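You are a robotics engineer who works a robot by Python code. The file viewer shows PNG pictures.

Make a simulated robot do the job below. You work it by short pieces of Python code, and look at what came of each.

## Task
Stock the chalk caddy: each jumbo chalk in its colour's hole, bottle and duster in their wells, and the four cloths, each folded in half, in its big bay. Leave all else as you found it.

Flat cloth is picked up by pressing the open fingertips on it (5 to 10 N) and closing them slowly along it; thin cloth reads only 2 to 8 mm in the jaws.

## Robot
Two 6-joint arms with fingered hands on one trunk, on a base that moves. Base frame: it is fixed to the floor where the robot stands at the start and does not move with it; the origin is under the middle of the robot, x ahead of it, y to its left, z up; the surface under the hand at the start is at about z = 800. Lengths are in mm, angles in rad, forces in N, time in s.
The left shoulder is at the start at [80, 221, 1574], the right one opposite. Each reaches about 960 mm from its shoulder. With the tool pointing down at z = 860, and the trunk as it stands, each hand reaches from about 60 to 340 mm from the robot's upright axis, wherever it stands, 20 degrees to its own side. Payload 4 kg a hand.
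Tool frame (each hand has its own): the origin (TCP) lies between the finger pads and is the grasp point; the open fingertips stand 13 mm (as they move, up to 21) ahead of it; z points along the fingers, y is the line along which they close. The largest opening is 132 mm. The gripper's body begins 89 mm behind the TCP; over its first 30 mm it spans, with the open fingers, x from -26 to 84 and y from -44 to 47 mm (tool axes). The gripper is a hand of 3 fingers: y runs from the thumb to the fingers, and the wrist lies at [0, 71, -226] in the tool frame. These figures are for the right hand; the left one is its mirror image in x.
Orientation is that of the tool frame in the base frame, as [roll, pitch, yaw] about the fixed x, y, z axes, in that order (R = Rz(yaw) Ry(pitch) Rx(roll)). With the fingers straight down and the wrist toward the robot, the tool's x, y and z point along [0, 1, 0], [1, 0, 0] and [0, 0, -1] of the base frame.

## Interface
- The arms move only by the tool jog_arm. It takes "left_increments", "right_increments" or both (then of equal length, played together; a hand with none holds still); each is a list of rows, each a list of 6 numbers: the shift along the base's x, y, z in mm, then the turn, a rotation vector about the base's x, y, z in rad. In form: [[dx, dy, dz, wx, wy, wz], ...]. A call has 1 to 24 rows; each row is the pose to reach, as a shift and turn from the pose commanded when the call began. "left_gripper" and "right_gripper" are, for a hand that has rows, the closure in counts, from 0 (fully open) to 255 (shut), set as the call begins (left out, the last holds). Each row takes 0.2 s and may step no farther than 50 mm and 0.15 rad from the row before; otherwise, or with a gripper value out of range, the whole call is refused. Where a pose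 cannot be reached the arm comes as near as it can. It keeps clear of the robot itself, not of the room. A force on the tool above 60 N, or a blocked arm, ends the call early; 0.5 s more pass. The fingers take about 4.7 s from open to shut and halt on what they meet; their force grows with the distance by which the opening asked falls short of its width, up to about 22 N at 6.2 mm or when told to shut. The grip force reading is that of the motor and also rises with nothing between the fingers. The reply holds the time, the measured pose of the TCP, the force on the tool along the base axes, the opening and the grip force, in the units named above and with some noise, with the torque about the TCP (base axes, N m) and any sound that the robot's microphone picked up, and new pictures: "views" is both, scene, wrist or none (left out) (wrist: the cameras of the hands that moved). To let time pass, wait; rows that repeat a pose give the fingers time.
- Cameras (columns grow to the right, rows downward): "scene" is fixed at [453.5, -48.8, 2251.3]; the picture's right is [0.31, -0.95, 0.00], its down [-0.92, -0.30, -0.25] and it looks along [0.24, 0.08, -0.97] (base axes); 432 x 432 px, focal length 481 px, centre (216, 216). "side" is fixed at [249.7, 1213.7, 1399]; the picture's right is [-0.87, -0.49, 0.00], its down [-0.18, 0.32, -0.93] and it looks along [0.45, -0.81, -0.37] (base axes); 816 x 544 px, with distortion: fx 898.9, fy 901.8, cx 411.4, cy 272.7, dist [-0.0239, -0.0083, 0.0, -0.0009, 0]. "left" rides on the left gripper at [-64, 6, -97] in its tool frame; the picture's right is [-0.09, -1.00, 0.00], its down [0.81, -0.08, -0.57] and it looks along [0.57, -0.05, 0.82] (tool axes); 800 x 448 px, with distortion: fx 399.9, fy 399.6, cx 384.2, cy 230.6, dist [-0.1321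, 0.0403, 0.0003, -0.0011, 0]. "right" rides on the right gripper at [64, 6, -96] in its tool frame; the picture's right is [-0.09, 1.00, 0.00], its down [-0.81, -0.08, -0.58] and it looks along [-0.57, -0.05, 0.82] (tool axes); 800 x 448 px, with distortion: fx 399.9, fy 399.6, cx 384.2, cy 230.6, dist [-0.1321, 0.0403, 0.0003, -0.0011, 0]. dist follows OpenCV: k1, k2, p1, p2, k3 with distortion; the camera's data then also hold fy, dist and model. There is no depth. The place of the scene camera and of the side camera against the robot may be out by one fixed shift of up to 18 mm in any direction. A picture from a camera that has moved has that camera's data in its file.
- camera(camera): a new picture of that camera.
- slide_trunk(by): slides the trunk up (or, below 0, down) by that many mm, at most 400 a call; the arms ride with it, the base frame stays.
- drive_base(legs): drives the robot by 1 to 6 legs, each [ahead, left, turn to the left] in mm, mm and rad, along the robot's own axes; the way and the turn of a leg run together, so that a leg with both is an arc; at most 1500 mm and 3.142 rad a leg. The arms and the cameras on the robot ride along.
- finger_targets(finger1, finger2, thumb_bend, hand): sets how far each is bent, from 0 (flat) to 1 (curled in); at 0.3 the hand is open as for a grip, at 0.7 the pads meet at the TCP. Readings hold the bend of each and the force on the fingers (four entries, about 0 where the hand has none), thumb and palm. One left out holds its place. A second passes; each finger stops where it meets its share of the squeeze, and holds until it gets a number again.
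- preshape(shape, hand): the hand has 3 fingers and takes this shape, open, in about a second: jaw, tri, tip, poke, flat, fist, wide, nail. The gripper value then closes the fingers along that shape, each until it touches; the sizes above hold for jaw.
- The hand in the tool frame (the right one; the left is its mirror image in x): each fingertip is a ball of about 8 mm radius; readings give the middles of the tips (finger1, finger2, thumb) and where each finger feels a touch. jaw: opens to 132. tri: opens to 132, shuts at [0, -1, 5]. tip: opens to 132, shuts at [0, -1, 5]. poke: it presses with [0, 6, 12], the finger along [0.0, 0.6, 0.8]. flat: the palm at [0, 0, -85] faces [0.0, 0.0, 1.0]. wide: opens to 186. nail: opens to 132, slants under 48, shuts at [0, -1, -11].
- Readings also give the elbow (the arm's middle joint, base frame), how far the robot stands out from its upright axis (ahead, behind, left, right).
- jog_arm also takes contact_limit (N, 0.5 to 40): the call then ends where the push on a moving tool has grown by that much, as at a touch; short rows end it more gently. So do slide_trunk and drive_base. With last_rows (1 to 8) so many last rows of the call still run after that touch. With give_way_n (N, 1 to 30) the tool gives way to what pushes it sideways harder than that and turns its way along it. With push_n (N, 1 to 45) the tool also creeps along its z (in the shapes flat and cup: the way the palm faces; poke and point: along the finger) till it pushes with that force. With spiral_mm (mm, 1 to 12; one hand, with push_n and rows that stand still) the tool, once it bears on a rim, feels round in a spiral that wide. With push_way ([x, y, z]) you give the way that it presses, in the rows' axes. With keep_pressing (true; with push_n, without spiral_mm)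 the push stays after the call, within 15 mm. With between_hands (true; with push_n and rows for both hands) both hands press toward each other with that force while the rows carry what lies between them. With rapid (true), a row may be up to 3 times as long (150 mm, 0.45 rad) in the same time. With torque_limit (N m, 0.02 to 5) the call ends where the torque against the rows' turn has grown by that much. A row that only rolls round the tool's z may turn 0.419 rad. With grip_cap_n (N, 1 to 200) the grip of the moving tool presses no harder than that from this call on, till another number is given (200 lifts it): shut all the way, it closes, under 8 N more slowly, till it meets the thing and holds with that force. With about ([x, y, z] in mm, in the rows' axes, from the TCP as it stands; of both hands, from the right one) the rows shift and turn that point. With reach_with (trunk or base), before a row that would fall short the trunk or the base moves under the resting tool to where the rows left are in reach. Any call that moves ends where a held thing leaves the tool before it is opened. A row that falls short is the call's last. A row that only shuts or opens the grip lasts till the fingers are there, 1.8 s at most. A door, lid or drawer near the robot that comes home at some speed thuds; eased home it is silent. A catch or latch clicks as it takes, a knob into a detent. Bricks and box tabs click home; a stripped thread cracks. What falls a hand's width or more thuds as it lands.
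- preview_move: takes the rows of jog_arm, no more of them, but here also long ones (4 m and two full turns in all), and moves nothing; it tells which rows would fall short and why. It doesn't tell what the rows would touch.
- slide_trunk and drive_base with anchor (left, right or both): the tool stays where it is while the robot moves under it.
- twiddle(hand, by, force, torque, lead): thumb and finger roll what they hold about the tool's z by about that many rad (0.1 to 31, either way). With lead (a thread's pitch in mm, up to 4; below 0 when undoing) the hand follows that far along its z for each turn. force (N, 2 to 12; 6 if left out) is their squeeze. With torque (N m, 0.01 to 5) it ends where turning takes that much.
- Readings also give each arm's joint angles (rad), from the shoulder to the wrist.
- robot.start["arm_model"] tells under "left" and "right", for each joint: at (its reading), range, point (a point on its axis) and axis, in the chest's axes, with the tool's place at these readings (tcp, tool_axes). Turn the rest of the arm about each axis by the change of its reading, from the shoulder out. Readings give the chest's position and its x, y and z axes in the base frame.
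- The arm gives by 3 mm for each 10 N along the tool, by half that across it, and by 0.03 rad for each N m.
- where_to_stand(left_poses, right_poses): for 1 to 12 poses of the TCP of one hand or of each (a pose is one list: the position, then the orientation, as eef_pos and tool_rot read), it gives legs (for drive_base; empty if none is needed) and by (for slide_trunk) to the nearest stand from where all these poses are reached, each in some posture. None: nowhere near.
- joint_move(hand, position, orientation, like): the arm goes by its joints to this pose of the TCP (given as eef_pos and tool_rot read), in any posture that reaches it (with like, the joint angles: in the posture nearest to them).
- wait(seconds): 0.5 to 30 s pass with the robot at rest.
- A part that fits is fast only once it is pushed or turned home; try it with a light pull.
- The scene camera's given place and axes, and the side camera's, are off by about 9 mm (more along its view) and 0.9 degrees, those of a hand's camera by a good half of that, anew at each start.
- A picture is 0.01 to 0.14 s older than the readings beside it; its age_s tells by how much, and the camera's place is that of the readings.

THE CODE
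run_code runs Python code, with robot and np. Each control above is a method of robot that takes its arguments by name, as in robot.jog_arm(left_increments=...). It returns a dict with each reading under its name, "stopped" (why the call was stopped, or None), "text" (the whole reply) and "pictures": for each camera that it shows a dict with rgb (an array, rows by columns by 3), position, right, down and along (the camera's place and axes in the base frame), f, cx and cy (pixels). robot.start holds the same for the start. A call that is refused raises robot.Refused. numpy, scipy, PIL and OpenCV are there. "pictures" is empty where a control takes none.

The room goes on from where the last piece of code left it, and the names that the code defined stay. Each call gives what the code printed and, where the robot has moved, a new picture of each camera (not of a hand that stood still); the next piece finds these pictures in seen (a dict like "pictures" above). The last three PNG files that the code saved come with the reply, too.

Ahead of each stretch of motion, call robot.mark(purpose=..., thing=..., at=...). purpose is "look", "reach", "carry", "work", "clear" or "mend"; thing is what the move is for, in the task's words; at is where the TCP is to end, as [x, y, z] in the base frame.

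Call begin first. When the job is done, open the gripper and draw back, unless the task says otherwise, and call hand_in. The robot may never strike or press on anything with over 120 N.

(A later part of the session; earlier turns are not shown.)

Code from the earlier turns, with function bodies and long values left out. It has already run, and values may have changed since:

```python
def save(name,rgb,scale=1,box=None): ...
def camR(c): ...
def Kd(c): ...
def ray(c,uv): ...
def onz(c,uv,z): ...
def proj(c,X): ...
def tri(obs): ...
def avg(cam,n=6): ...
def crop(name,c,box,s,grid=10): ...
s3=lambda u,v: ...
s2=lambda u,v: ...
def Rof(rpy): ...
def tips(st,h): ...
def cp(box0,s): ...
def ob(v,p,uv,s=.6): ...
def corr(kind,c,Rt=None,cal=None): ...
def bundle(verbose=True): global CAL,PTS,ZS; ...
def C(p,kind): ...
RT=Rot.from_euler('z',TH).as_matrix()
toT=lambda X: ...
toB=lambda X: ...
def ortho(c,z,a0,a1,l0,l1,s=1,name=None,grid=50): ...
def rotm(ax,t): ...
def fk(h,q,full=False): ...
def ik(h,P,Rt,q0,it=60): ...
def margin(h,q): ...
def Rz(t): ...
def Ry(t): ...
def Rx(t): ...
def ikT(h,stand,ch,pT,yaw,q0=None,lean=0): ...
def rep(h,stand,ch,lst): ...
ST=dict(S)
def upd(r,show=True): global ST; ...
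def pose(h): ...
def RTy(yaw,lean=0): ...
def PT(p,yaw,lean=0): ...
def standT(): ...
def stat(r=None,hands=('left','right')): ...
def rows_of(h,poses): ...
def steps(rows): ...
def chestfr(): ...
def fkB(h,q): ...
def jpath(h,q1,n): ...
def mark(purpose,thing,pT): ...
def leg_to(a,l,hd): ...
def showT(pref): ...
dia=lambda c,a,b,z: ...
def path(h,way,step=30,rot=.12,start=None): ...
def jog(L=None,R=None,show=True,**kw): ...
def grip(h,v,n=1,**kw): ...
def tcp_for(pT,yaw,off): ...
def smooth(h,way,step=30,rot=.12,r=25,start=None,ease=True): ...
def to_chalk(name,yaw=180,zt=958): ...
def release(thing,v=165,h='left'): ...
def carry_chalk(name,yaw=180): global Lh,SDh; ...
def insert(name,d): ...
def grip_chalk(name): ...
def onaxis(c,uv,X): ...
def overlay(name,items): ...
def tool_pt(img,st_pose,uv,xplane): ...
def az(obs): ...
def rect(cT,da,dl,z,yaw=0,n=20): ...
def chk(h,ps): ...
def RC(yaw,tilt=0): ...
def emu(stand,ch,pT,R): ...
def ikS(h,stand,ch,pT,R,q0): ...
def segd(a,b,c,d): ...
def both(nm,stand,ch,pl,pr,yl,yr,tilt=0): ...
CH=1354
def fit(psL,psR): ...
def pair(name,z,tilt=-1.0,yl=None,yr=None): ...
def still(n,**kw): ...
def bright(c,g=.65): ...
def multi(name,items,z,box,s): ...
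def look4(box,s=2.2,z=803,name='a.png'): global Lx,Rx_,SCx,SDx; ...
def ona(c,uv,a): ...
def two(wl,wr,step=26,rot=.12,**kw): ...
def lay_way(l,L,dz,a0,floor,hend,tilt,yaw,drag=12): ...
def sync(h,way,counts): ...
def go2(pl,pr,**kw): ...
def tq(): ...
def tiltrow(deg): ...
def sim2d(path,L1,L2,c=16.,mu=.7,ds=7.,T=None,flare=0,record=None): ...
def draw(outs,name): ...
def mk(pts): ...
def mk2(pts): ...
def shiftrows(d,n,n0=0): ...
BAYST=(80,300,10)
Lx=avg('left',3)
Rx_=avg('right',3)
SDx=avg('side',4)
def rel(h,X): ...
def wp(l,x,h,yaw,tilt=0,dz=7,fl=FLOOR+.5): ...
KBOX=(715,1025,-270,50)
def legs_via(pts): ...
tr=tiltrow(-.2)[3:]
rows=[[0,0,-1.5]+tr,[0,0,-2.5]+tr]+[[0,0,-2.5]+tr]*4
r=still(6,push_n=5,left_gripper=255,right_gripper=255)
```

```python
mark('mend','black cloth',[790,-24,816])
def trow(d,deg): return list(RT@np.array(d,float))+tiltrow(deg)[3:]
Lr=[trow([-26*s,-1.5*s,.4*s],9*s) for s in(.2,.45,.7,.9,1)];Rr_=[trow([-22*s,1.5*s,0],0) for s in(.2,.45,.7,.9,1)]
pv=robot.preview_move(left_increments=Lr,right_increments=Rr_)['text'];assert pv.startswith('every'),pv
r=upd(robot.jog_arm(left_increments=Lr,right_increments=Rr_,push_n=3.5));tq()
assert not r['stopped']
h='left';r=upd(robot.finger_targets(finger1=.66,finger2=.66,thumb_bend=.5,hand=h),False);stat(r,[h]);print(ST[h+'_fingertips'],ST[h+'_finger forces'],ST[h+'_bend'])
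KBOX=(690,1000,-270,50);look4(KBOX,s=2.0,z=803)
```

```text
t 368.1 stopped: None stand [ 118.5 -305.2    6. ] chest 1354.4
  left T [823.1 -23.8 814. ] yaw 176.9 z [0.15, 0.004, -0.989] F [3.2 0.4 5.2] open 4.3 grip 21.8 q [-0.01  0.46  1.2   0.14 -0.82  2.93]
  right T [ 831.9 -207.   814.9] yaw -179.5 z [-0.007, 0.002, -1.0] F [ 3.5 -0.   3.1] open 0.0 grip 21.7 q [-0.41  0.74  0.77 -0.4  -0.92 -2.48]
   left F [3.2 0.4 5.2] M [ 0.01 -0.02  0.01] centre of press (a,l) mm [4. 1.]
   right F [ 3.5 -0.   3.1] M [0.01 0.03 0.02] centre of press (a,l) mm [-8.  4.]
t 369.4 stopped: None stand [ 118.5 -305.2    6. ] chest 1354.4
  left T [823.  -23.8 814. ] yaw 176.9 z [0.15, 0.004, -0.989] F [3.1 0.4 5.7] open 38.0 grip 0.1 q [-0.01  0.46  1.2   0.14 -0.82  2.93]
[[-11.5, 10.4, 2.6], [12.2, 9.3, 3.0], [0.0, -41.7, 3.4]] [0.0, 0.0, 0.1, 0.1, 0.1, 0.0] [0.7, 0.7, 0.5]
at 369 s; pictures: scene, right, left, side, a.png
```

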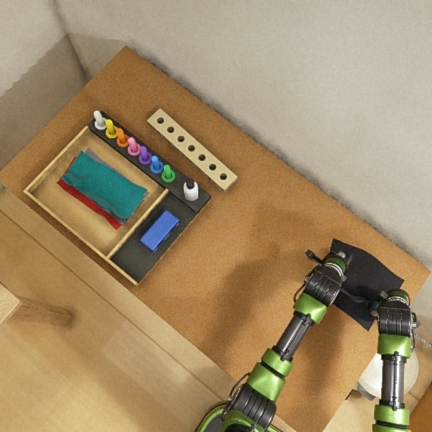

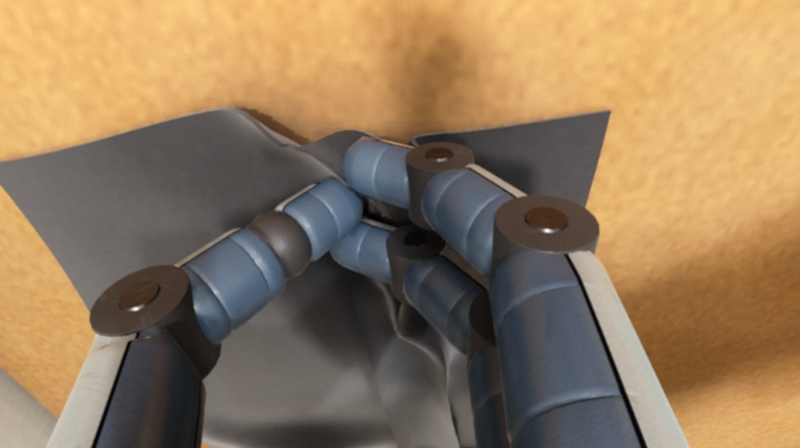

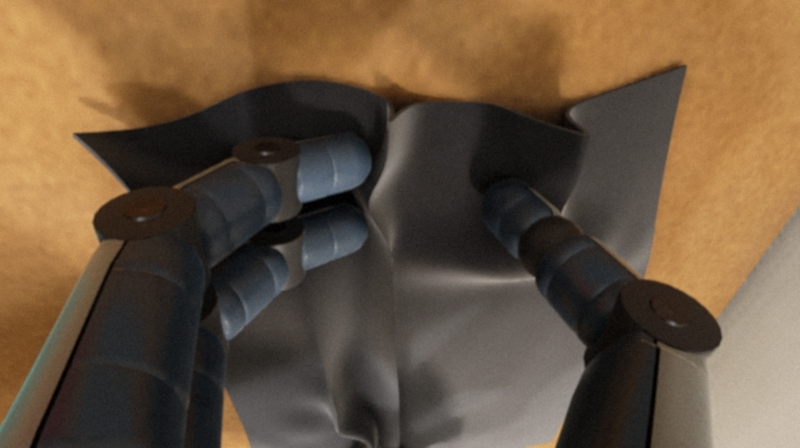

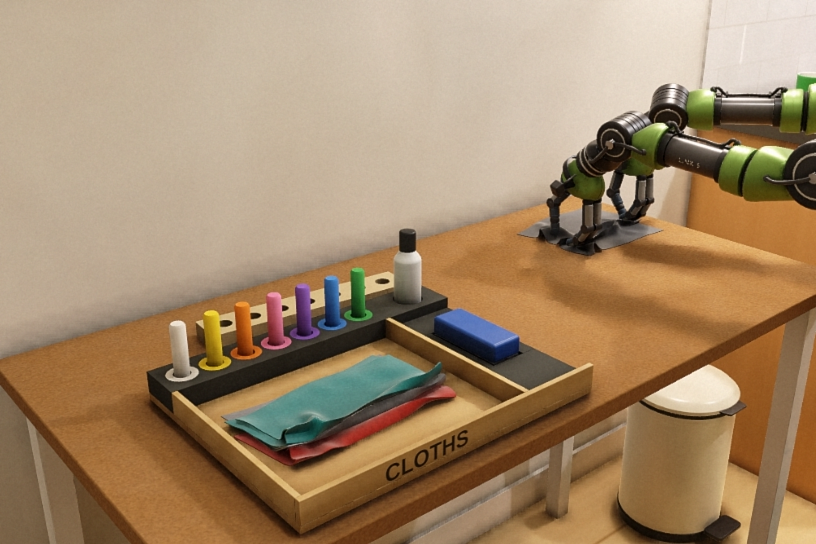

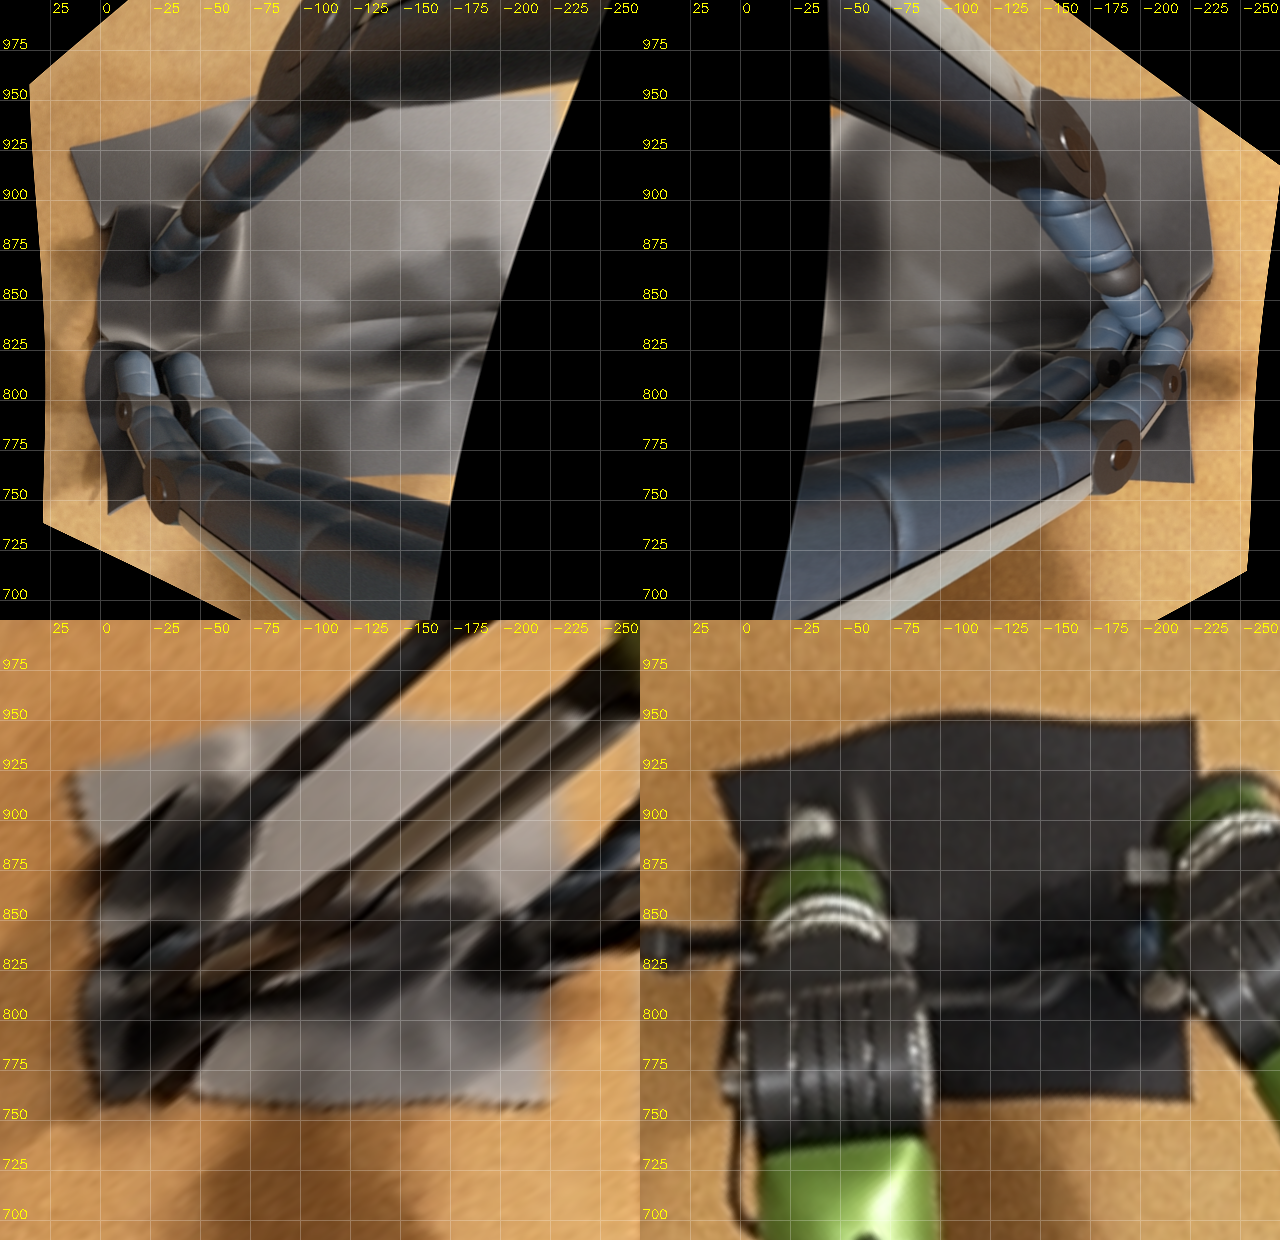

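```python
crop('a.png',bright(Lx,.45),(50,40,720,448),2.0,20);crop('b.png',bright(Rx_,.5),(0,60,660,448),2.0,20);crop('c.png',bright(SDx,.6),(505,190,675,265),7.5,10)
```

```text
at 369 s; pictures: a.png, b.png, c.png
```

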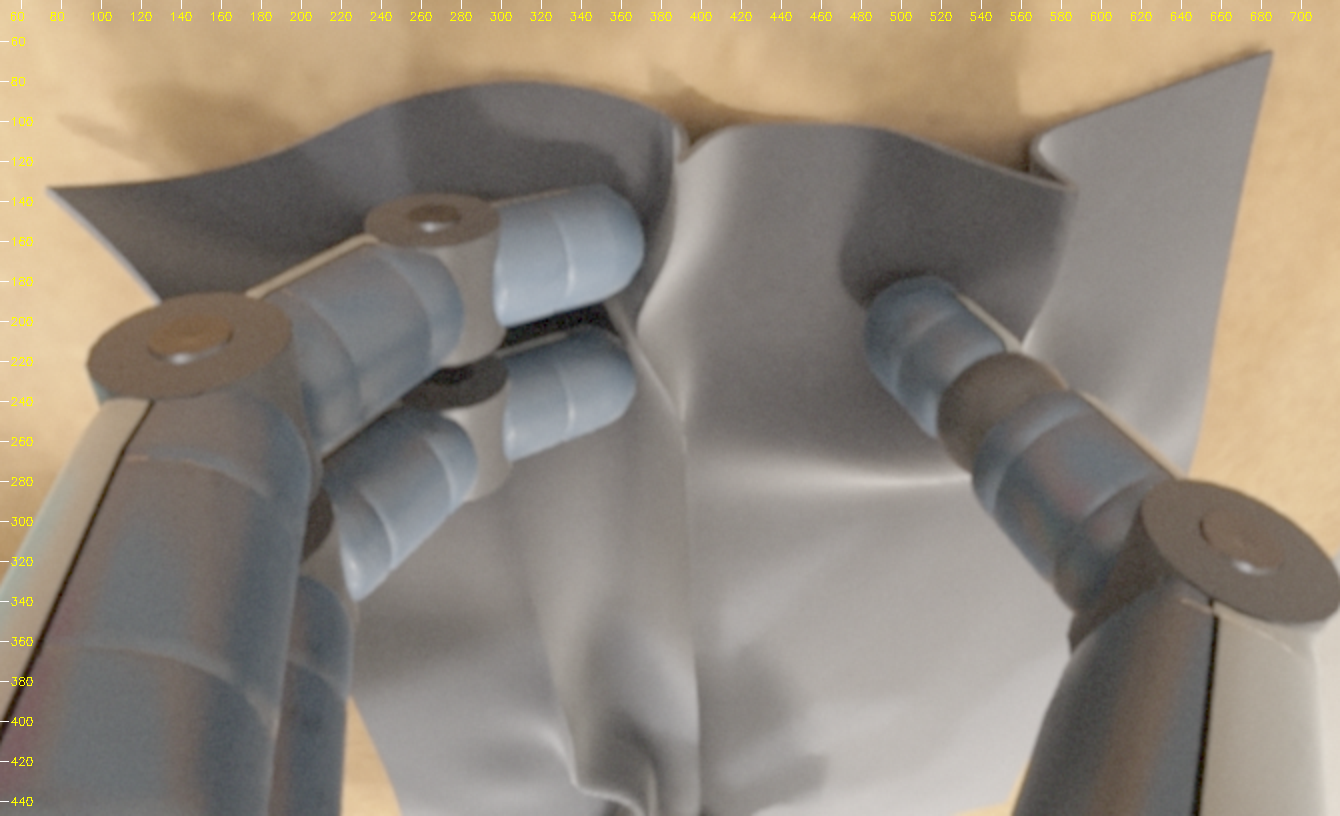

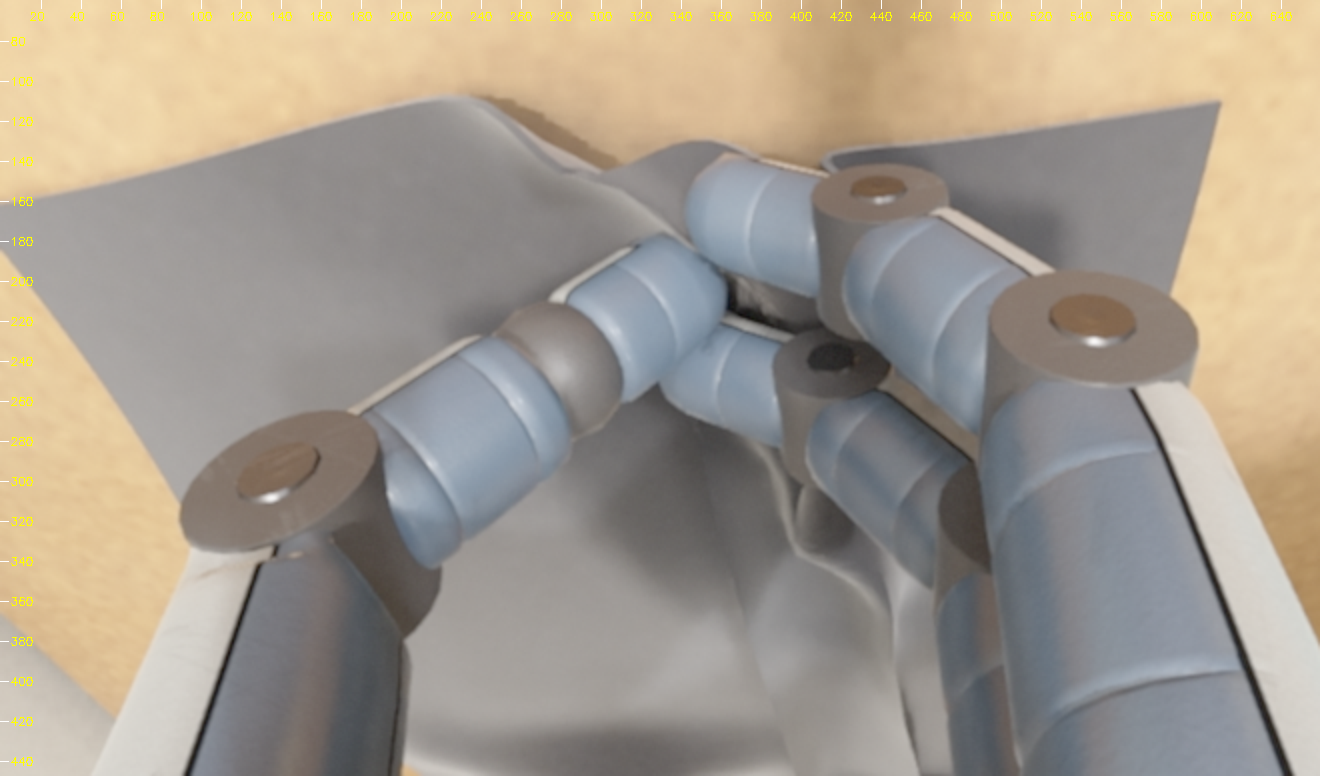

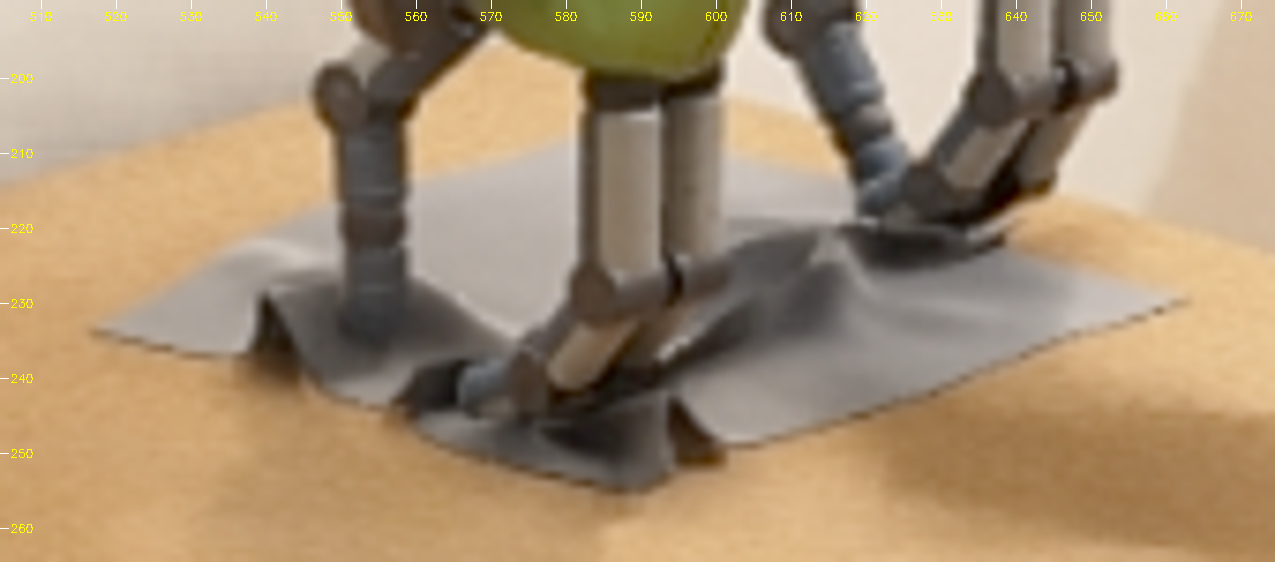

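```python
mark('work','black cloth',[823,-24,815])
p,R=pose('left');ab=R@np.array([0,10,11.])
rows=[trow([0,0,0],-7.2*s) for s in(.35,.7,1,1,1)]
r=upd(robot.jog_arm(left_increments=rows,about=[float(v) for v in ab],push_n=4.5));tq();print(ST['left_fingertips'])
look4(KBOX,s=2.0,z=803,name='b.png')
assert not r['stopped']
h='left';r=upd(robot.finger_targets(thumb_bend=.67,hand=h),False);stat(r,[h]);print(ST[h+'_fingertips'],ST[h+'_finger forces'],ST[h+'_bend']);tq()
look4(KBOX,s=2.0,z=803)
```

```text
t 370.5 stopped: None stand [ 118.5 -305.2    6. ] chest 1354.4
  left T [824.3 -23.7 813.6] yaw 176.9 z [0.023, 0.004, -1.0] F [1.5 0.5 5.2] open 39.7 grip 0.0 q [-0.01  0.56  1.08  0.12 -0.92  2.96]
  right T [ 831.6 -206.9  814.9] yaw -179.5 z [-0.007, 0.002, -1.0] F [ 3.7 -0.1  3.3] open 0.0 grip 22.5 q [-0.41  0.74  0.77 -0.4  -0.92 -2.48]
   left F [1.5 0.5 5.2] M [-0.11 -0.24 -0.01] centre of press (a,l) mm [ 47. -21.]
   right F [ 3.7 -0.1  3.3] M [-0.01  0.04  0.02] centre of press (a,l) mm [-12.  -1.]
[[-12.1, 11.2, 3.5], [11.3, 9.3, 2.6], [-0.5, -43.2, 3.6]]
t 371.8 stopped: None stand [ 118.5 -305.2    6. ] chest 1354.4
  left T [826.2 -23.9 816.2] yaw 176.9 z [0.034, 0.003, -0.999] F [4.2 0.3 8. ] open 23.2 grip 0.1 q [-0.01  0.55  1.09  0.12 -0.92  2.95]
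[[-12.2, 13.7, 4.9], [12.4, 15.1, 5.7], [-0.5, -22.1, 5.6]] [0.0, 0.0, 0.0, 0.0, 0.0, 0.0] [0.66, 0.66, 0.64]
   left F [4.2 0.3 8. ] M [-0.12 -0.36 -0.01] centre of press (a,l) mm [ 45. -15.]
   right F [3.7 0.2 3.6] M [-0.    0.03  0.01] centre of press (a,l) mm [-9. -0.]
at 373 s; pictures: scene, left, side, b.png, a.png
```

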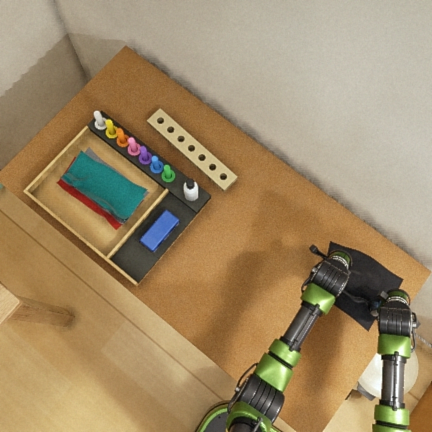

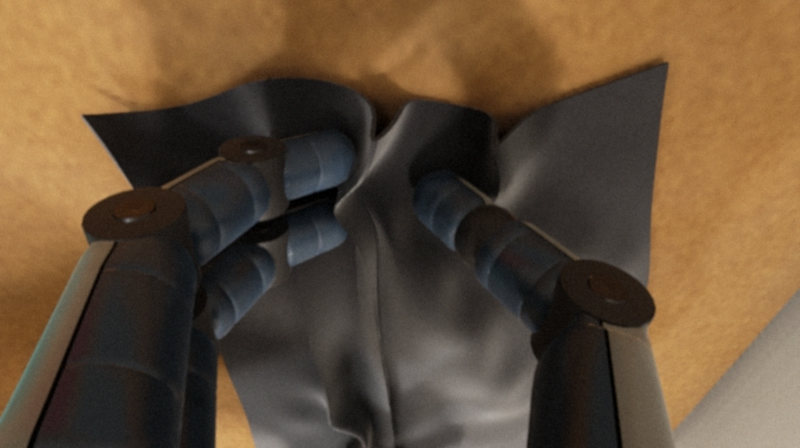

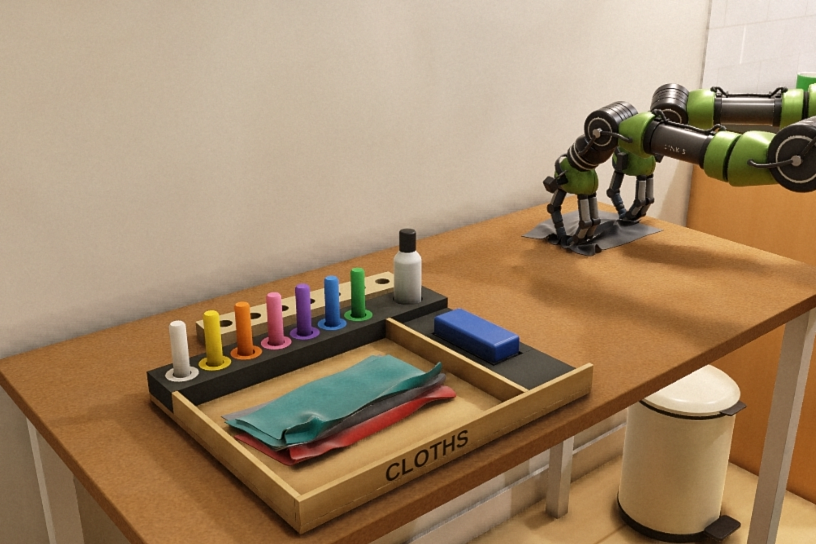

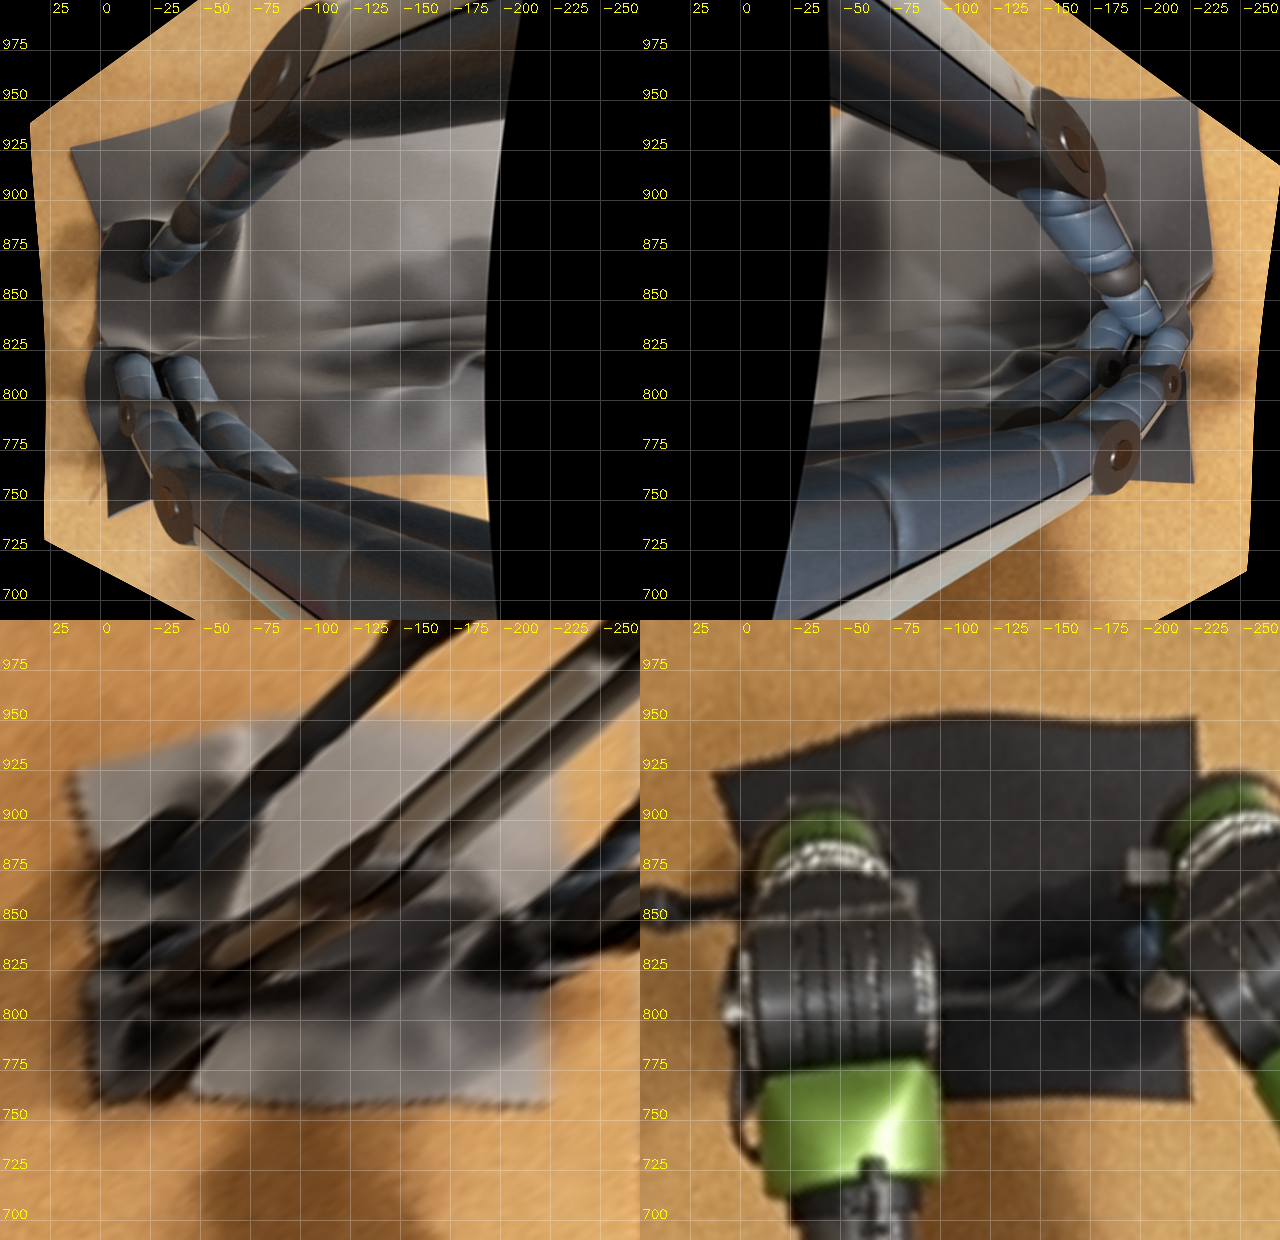

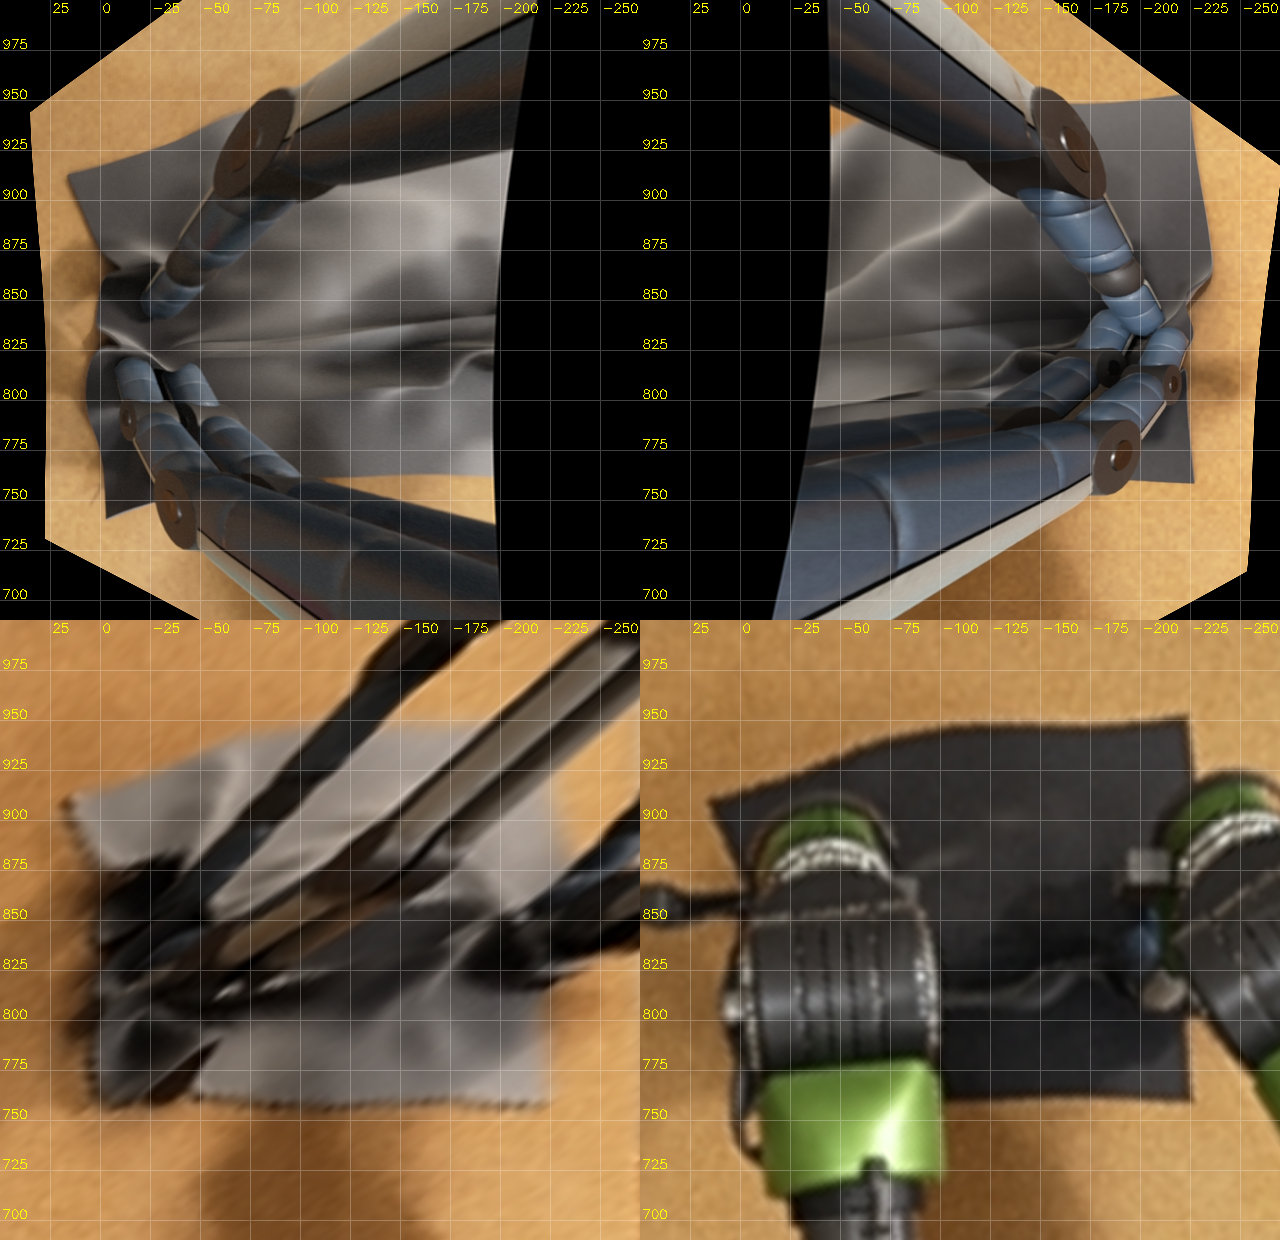

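```python
r=grip('left',255,7,push_n=5);tq()
look4(KBOX,s=2.0,z=803)
```

```text
t 374.4 stopped: None stand [ 118.5 -305.2    6. ] chest 1354.3
  left T [822.5 -23.3 814. ] yaw 176.9 z [0.018, 0.004, -1.0] F [-1.3  0.5  2.4] open 3.2 grip 22.0 q [-0.01  0.56  1.08  0.12 -0.93  2.96]
  tips [[-11.8, 0.2, 3.6], [12.2, 2.0, 3.1], [-0.7, -9.5, 2.3]] [0.0, 0.1, 0.0, 0.0, 0.1, 0.0]
   left F [-1.3  0.5  2.4] M [-0.05 -0.12  0.04] centre of press (a,l) mm [ 52. -20.]
   right F [1.7 0.  3.7] M [-0.    0.06  0.01] centre of press (a,l) mm [-17.  -1.]
at 375 s; pictures: scene, left, side, a.png
```

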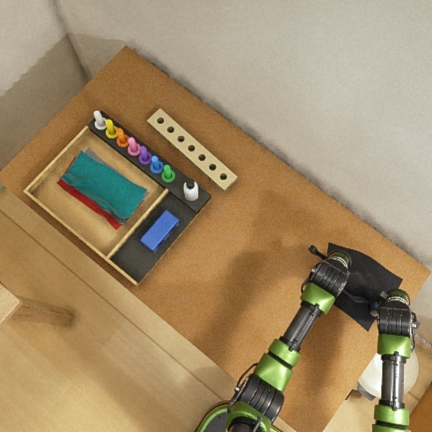

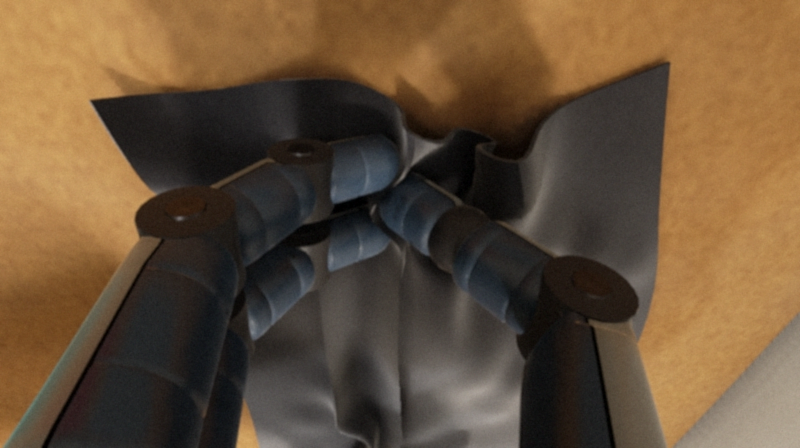

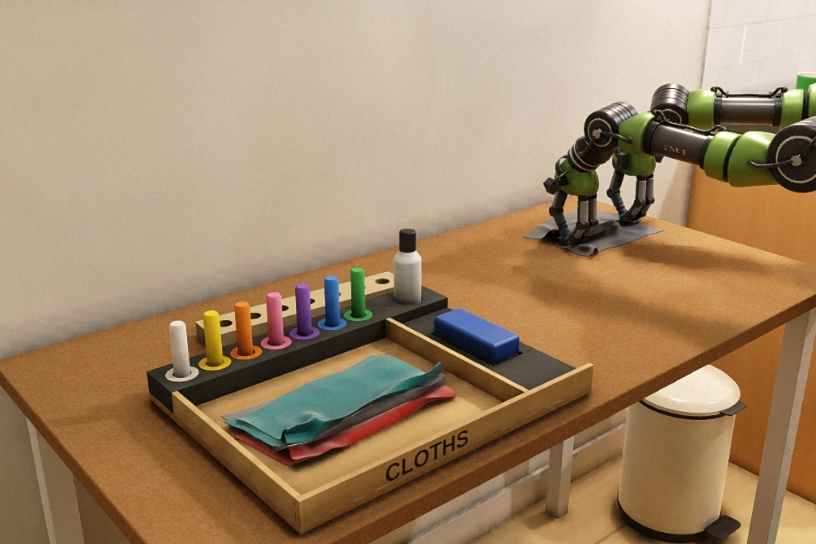

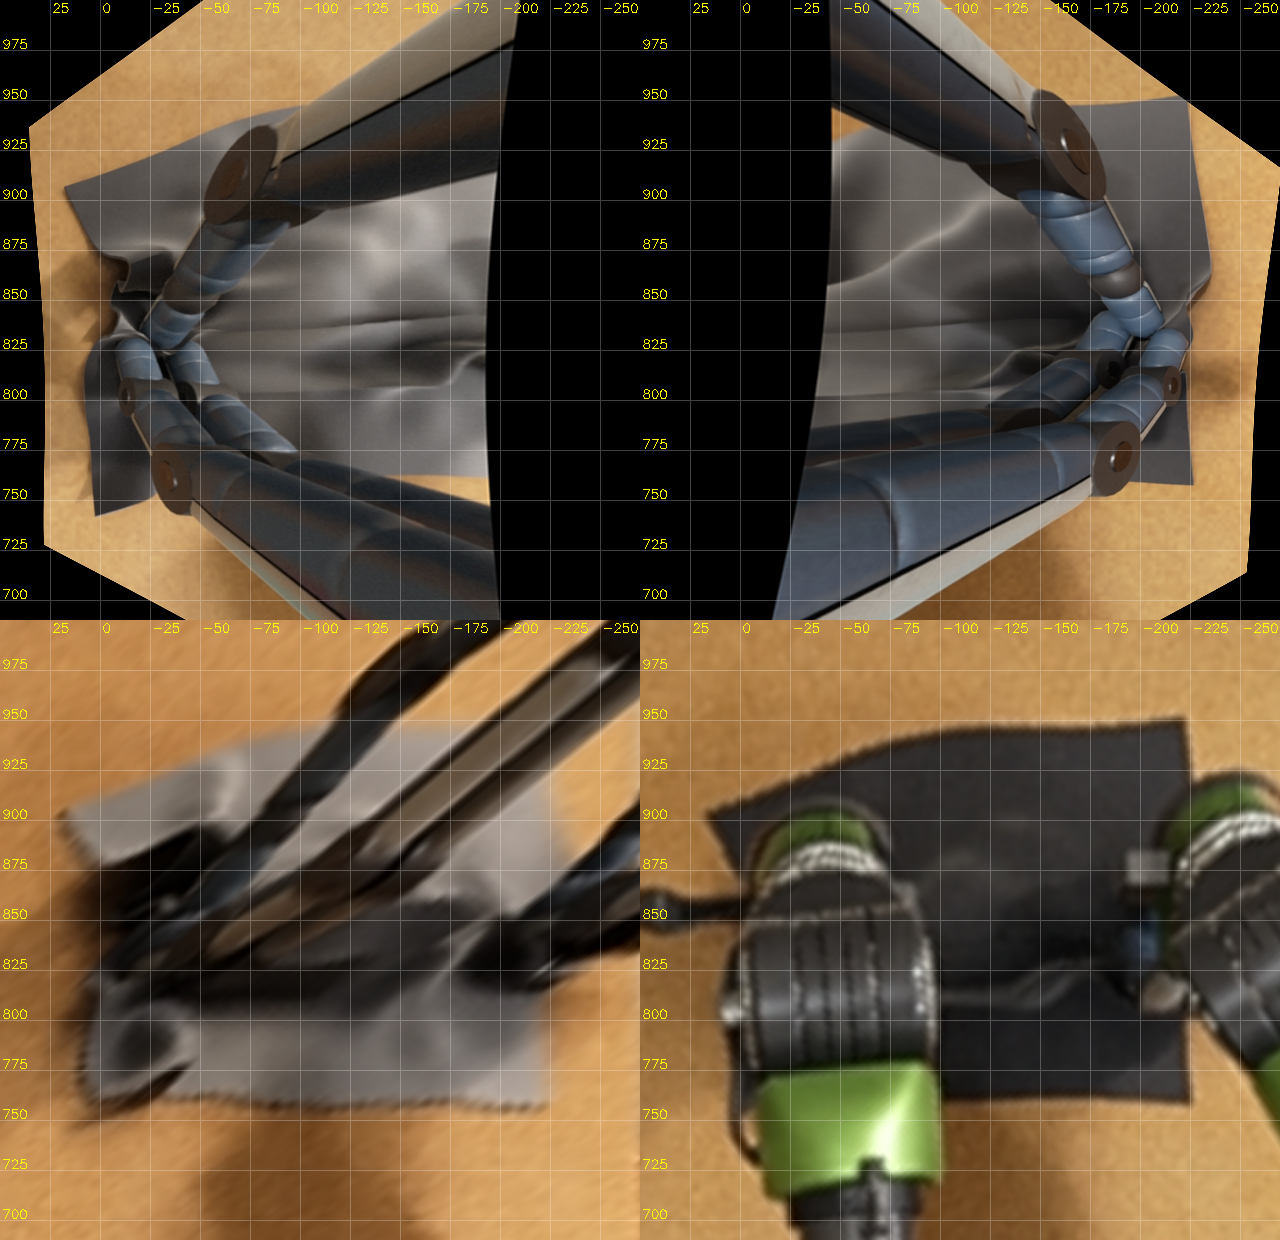

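```python
eL=emu(BAYST,CH,(615,752,1000),RC(178));eR=emu(BAYST,CH,(615,570,1000),RC(180))
print(toT(eL[0]).round(),toT(eR[0]).round())
mark('carry','black cloth',toT(eR[0]))
pL=toT(pose('left')[0]);pR=toT(pose('right')[0])
wl=[(toB([pL[0],pL[1]-.7,840]),RC(176.5)),(toB([812,-15,935]),RC(175.5)),(toB([750,45,985]),RC(174.5)),eL]
wr=[(toB([pR[0],pR[1]+.7,840]),RC(180.5)),(toB([815,-197,935]),RC(179.5)),(toB([745,-137,985]),RC(178)),eR]
cnt=[3,5,4,4]
r=go2(sync('left',wl,cnt),sync('right',wr,cnt));tq()
Lx=avg('left',3);Rx_=avg('right',3);SDx=avg('side',4)
crop('a.png',bright(SDx,.6),(520,100,760,290),5,20);crop('b.png',bright(Lx,.5),(240,0,560,448),2.4,20);crop('c.png',bright(Rx_,.55),(220,0,540,448),2.4,20)
```

```text
[ 683.  109. 1000.] [ 671.  -73. 1000.]
t 378.3 stopped: None stand [ 118.5 -305.2    6. ] chest 1354.3
  left T [683.  108.8 999.2] yaw 174.3 z [-0.001, -0.003, -1.0] F [-0.5  0.4  0.1] open 2.9 grip 21.5 q [ 0.3   0.43  1.85  0.32 -1.65  2.77]
  right T [669.  -72.2 998. ] yaw 176.4 z [0.0, -0.002, -1.0] F [ 0.6 -0.1 -0.5] open 0.0 grip 22.0 q [-0.76  0.68  1.41 -0.55 -1.62 -2.37]
   left F [-0.5  0.4  0.1] M [-0.08 -0.05  0.01] centre of press (a,l) mm [ 101. -154.]
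   right F [ 0.6 -0.1 -0.5] M [0.01 0.1  0.  ] centre of press (a,l) mm [-204.   30.]
at 380 s; pictures: scene, right, left, side, a.png, b.png, c.png
```

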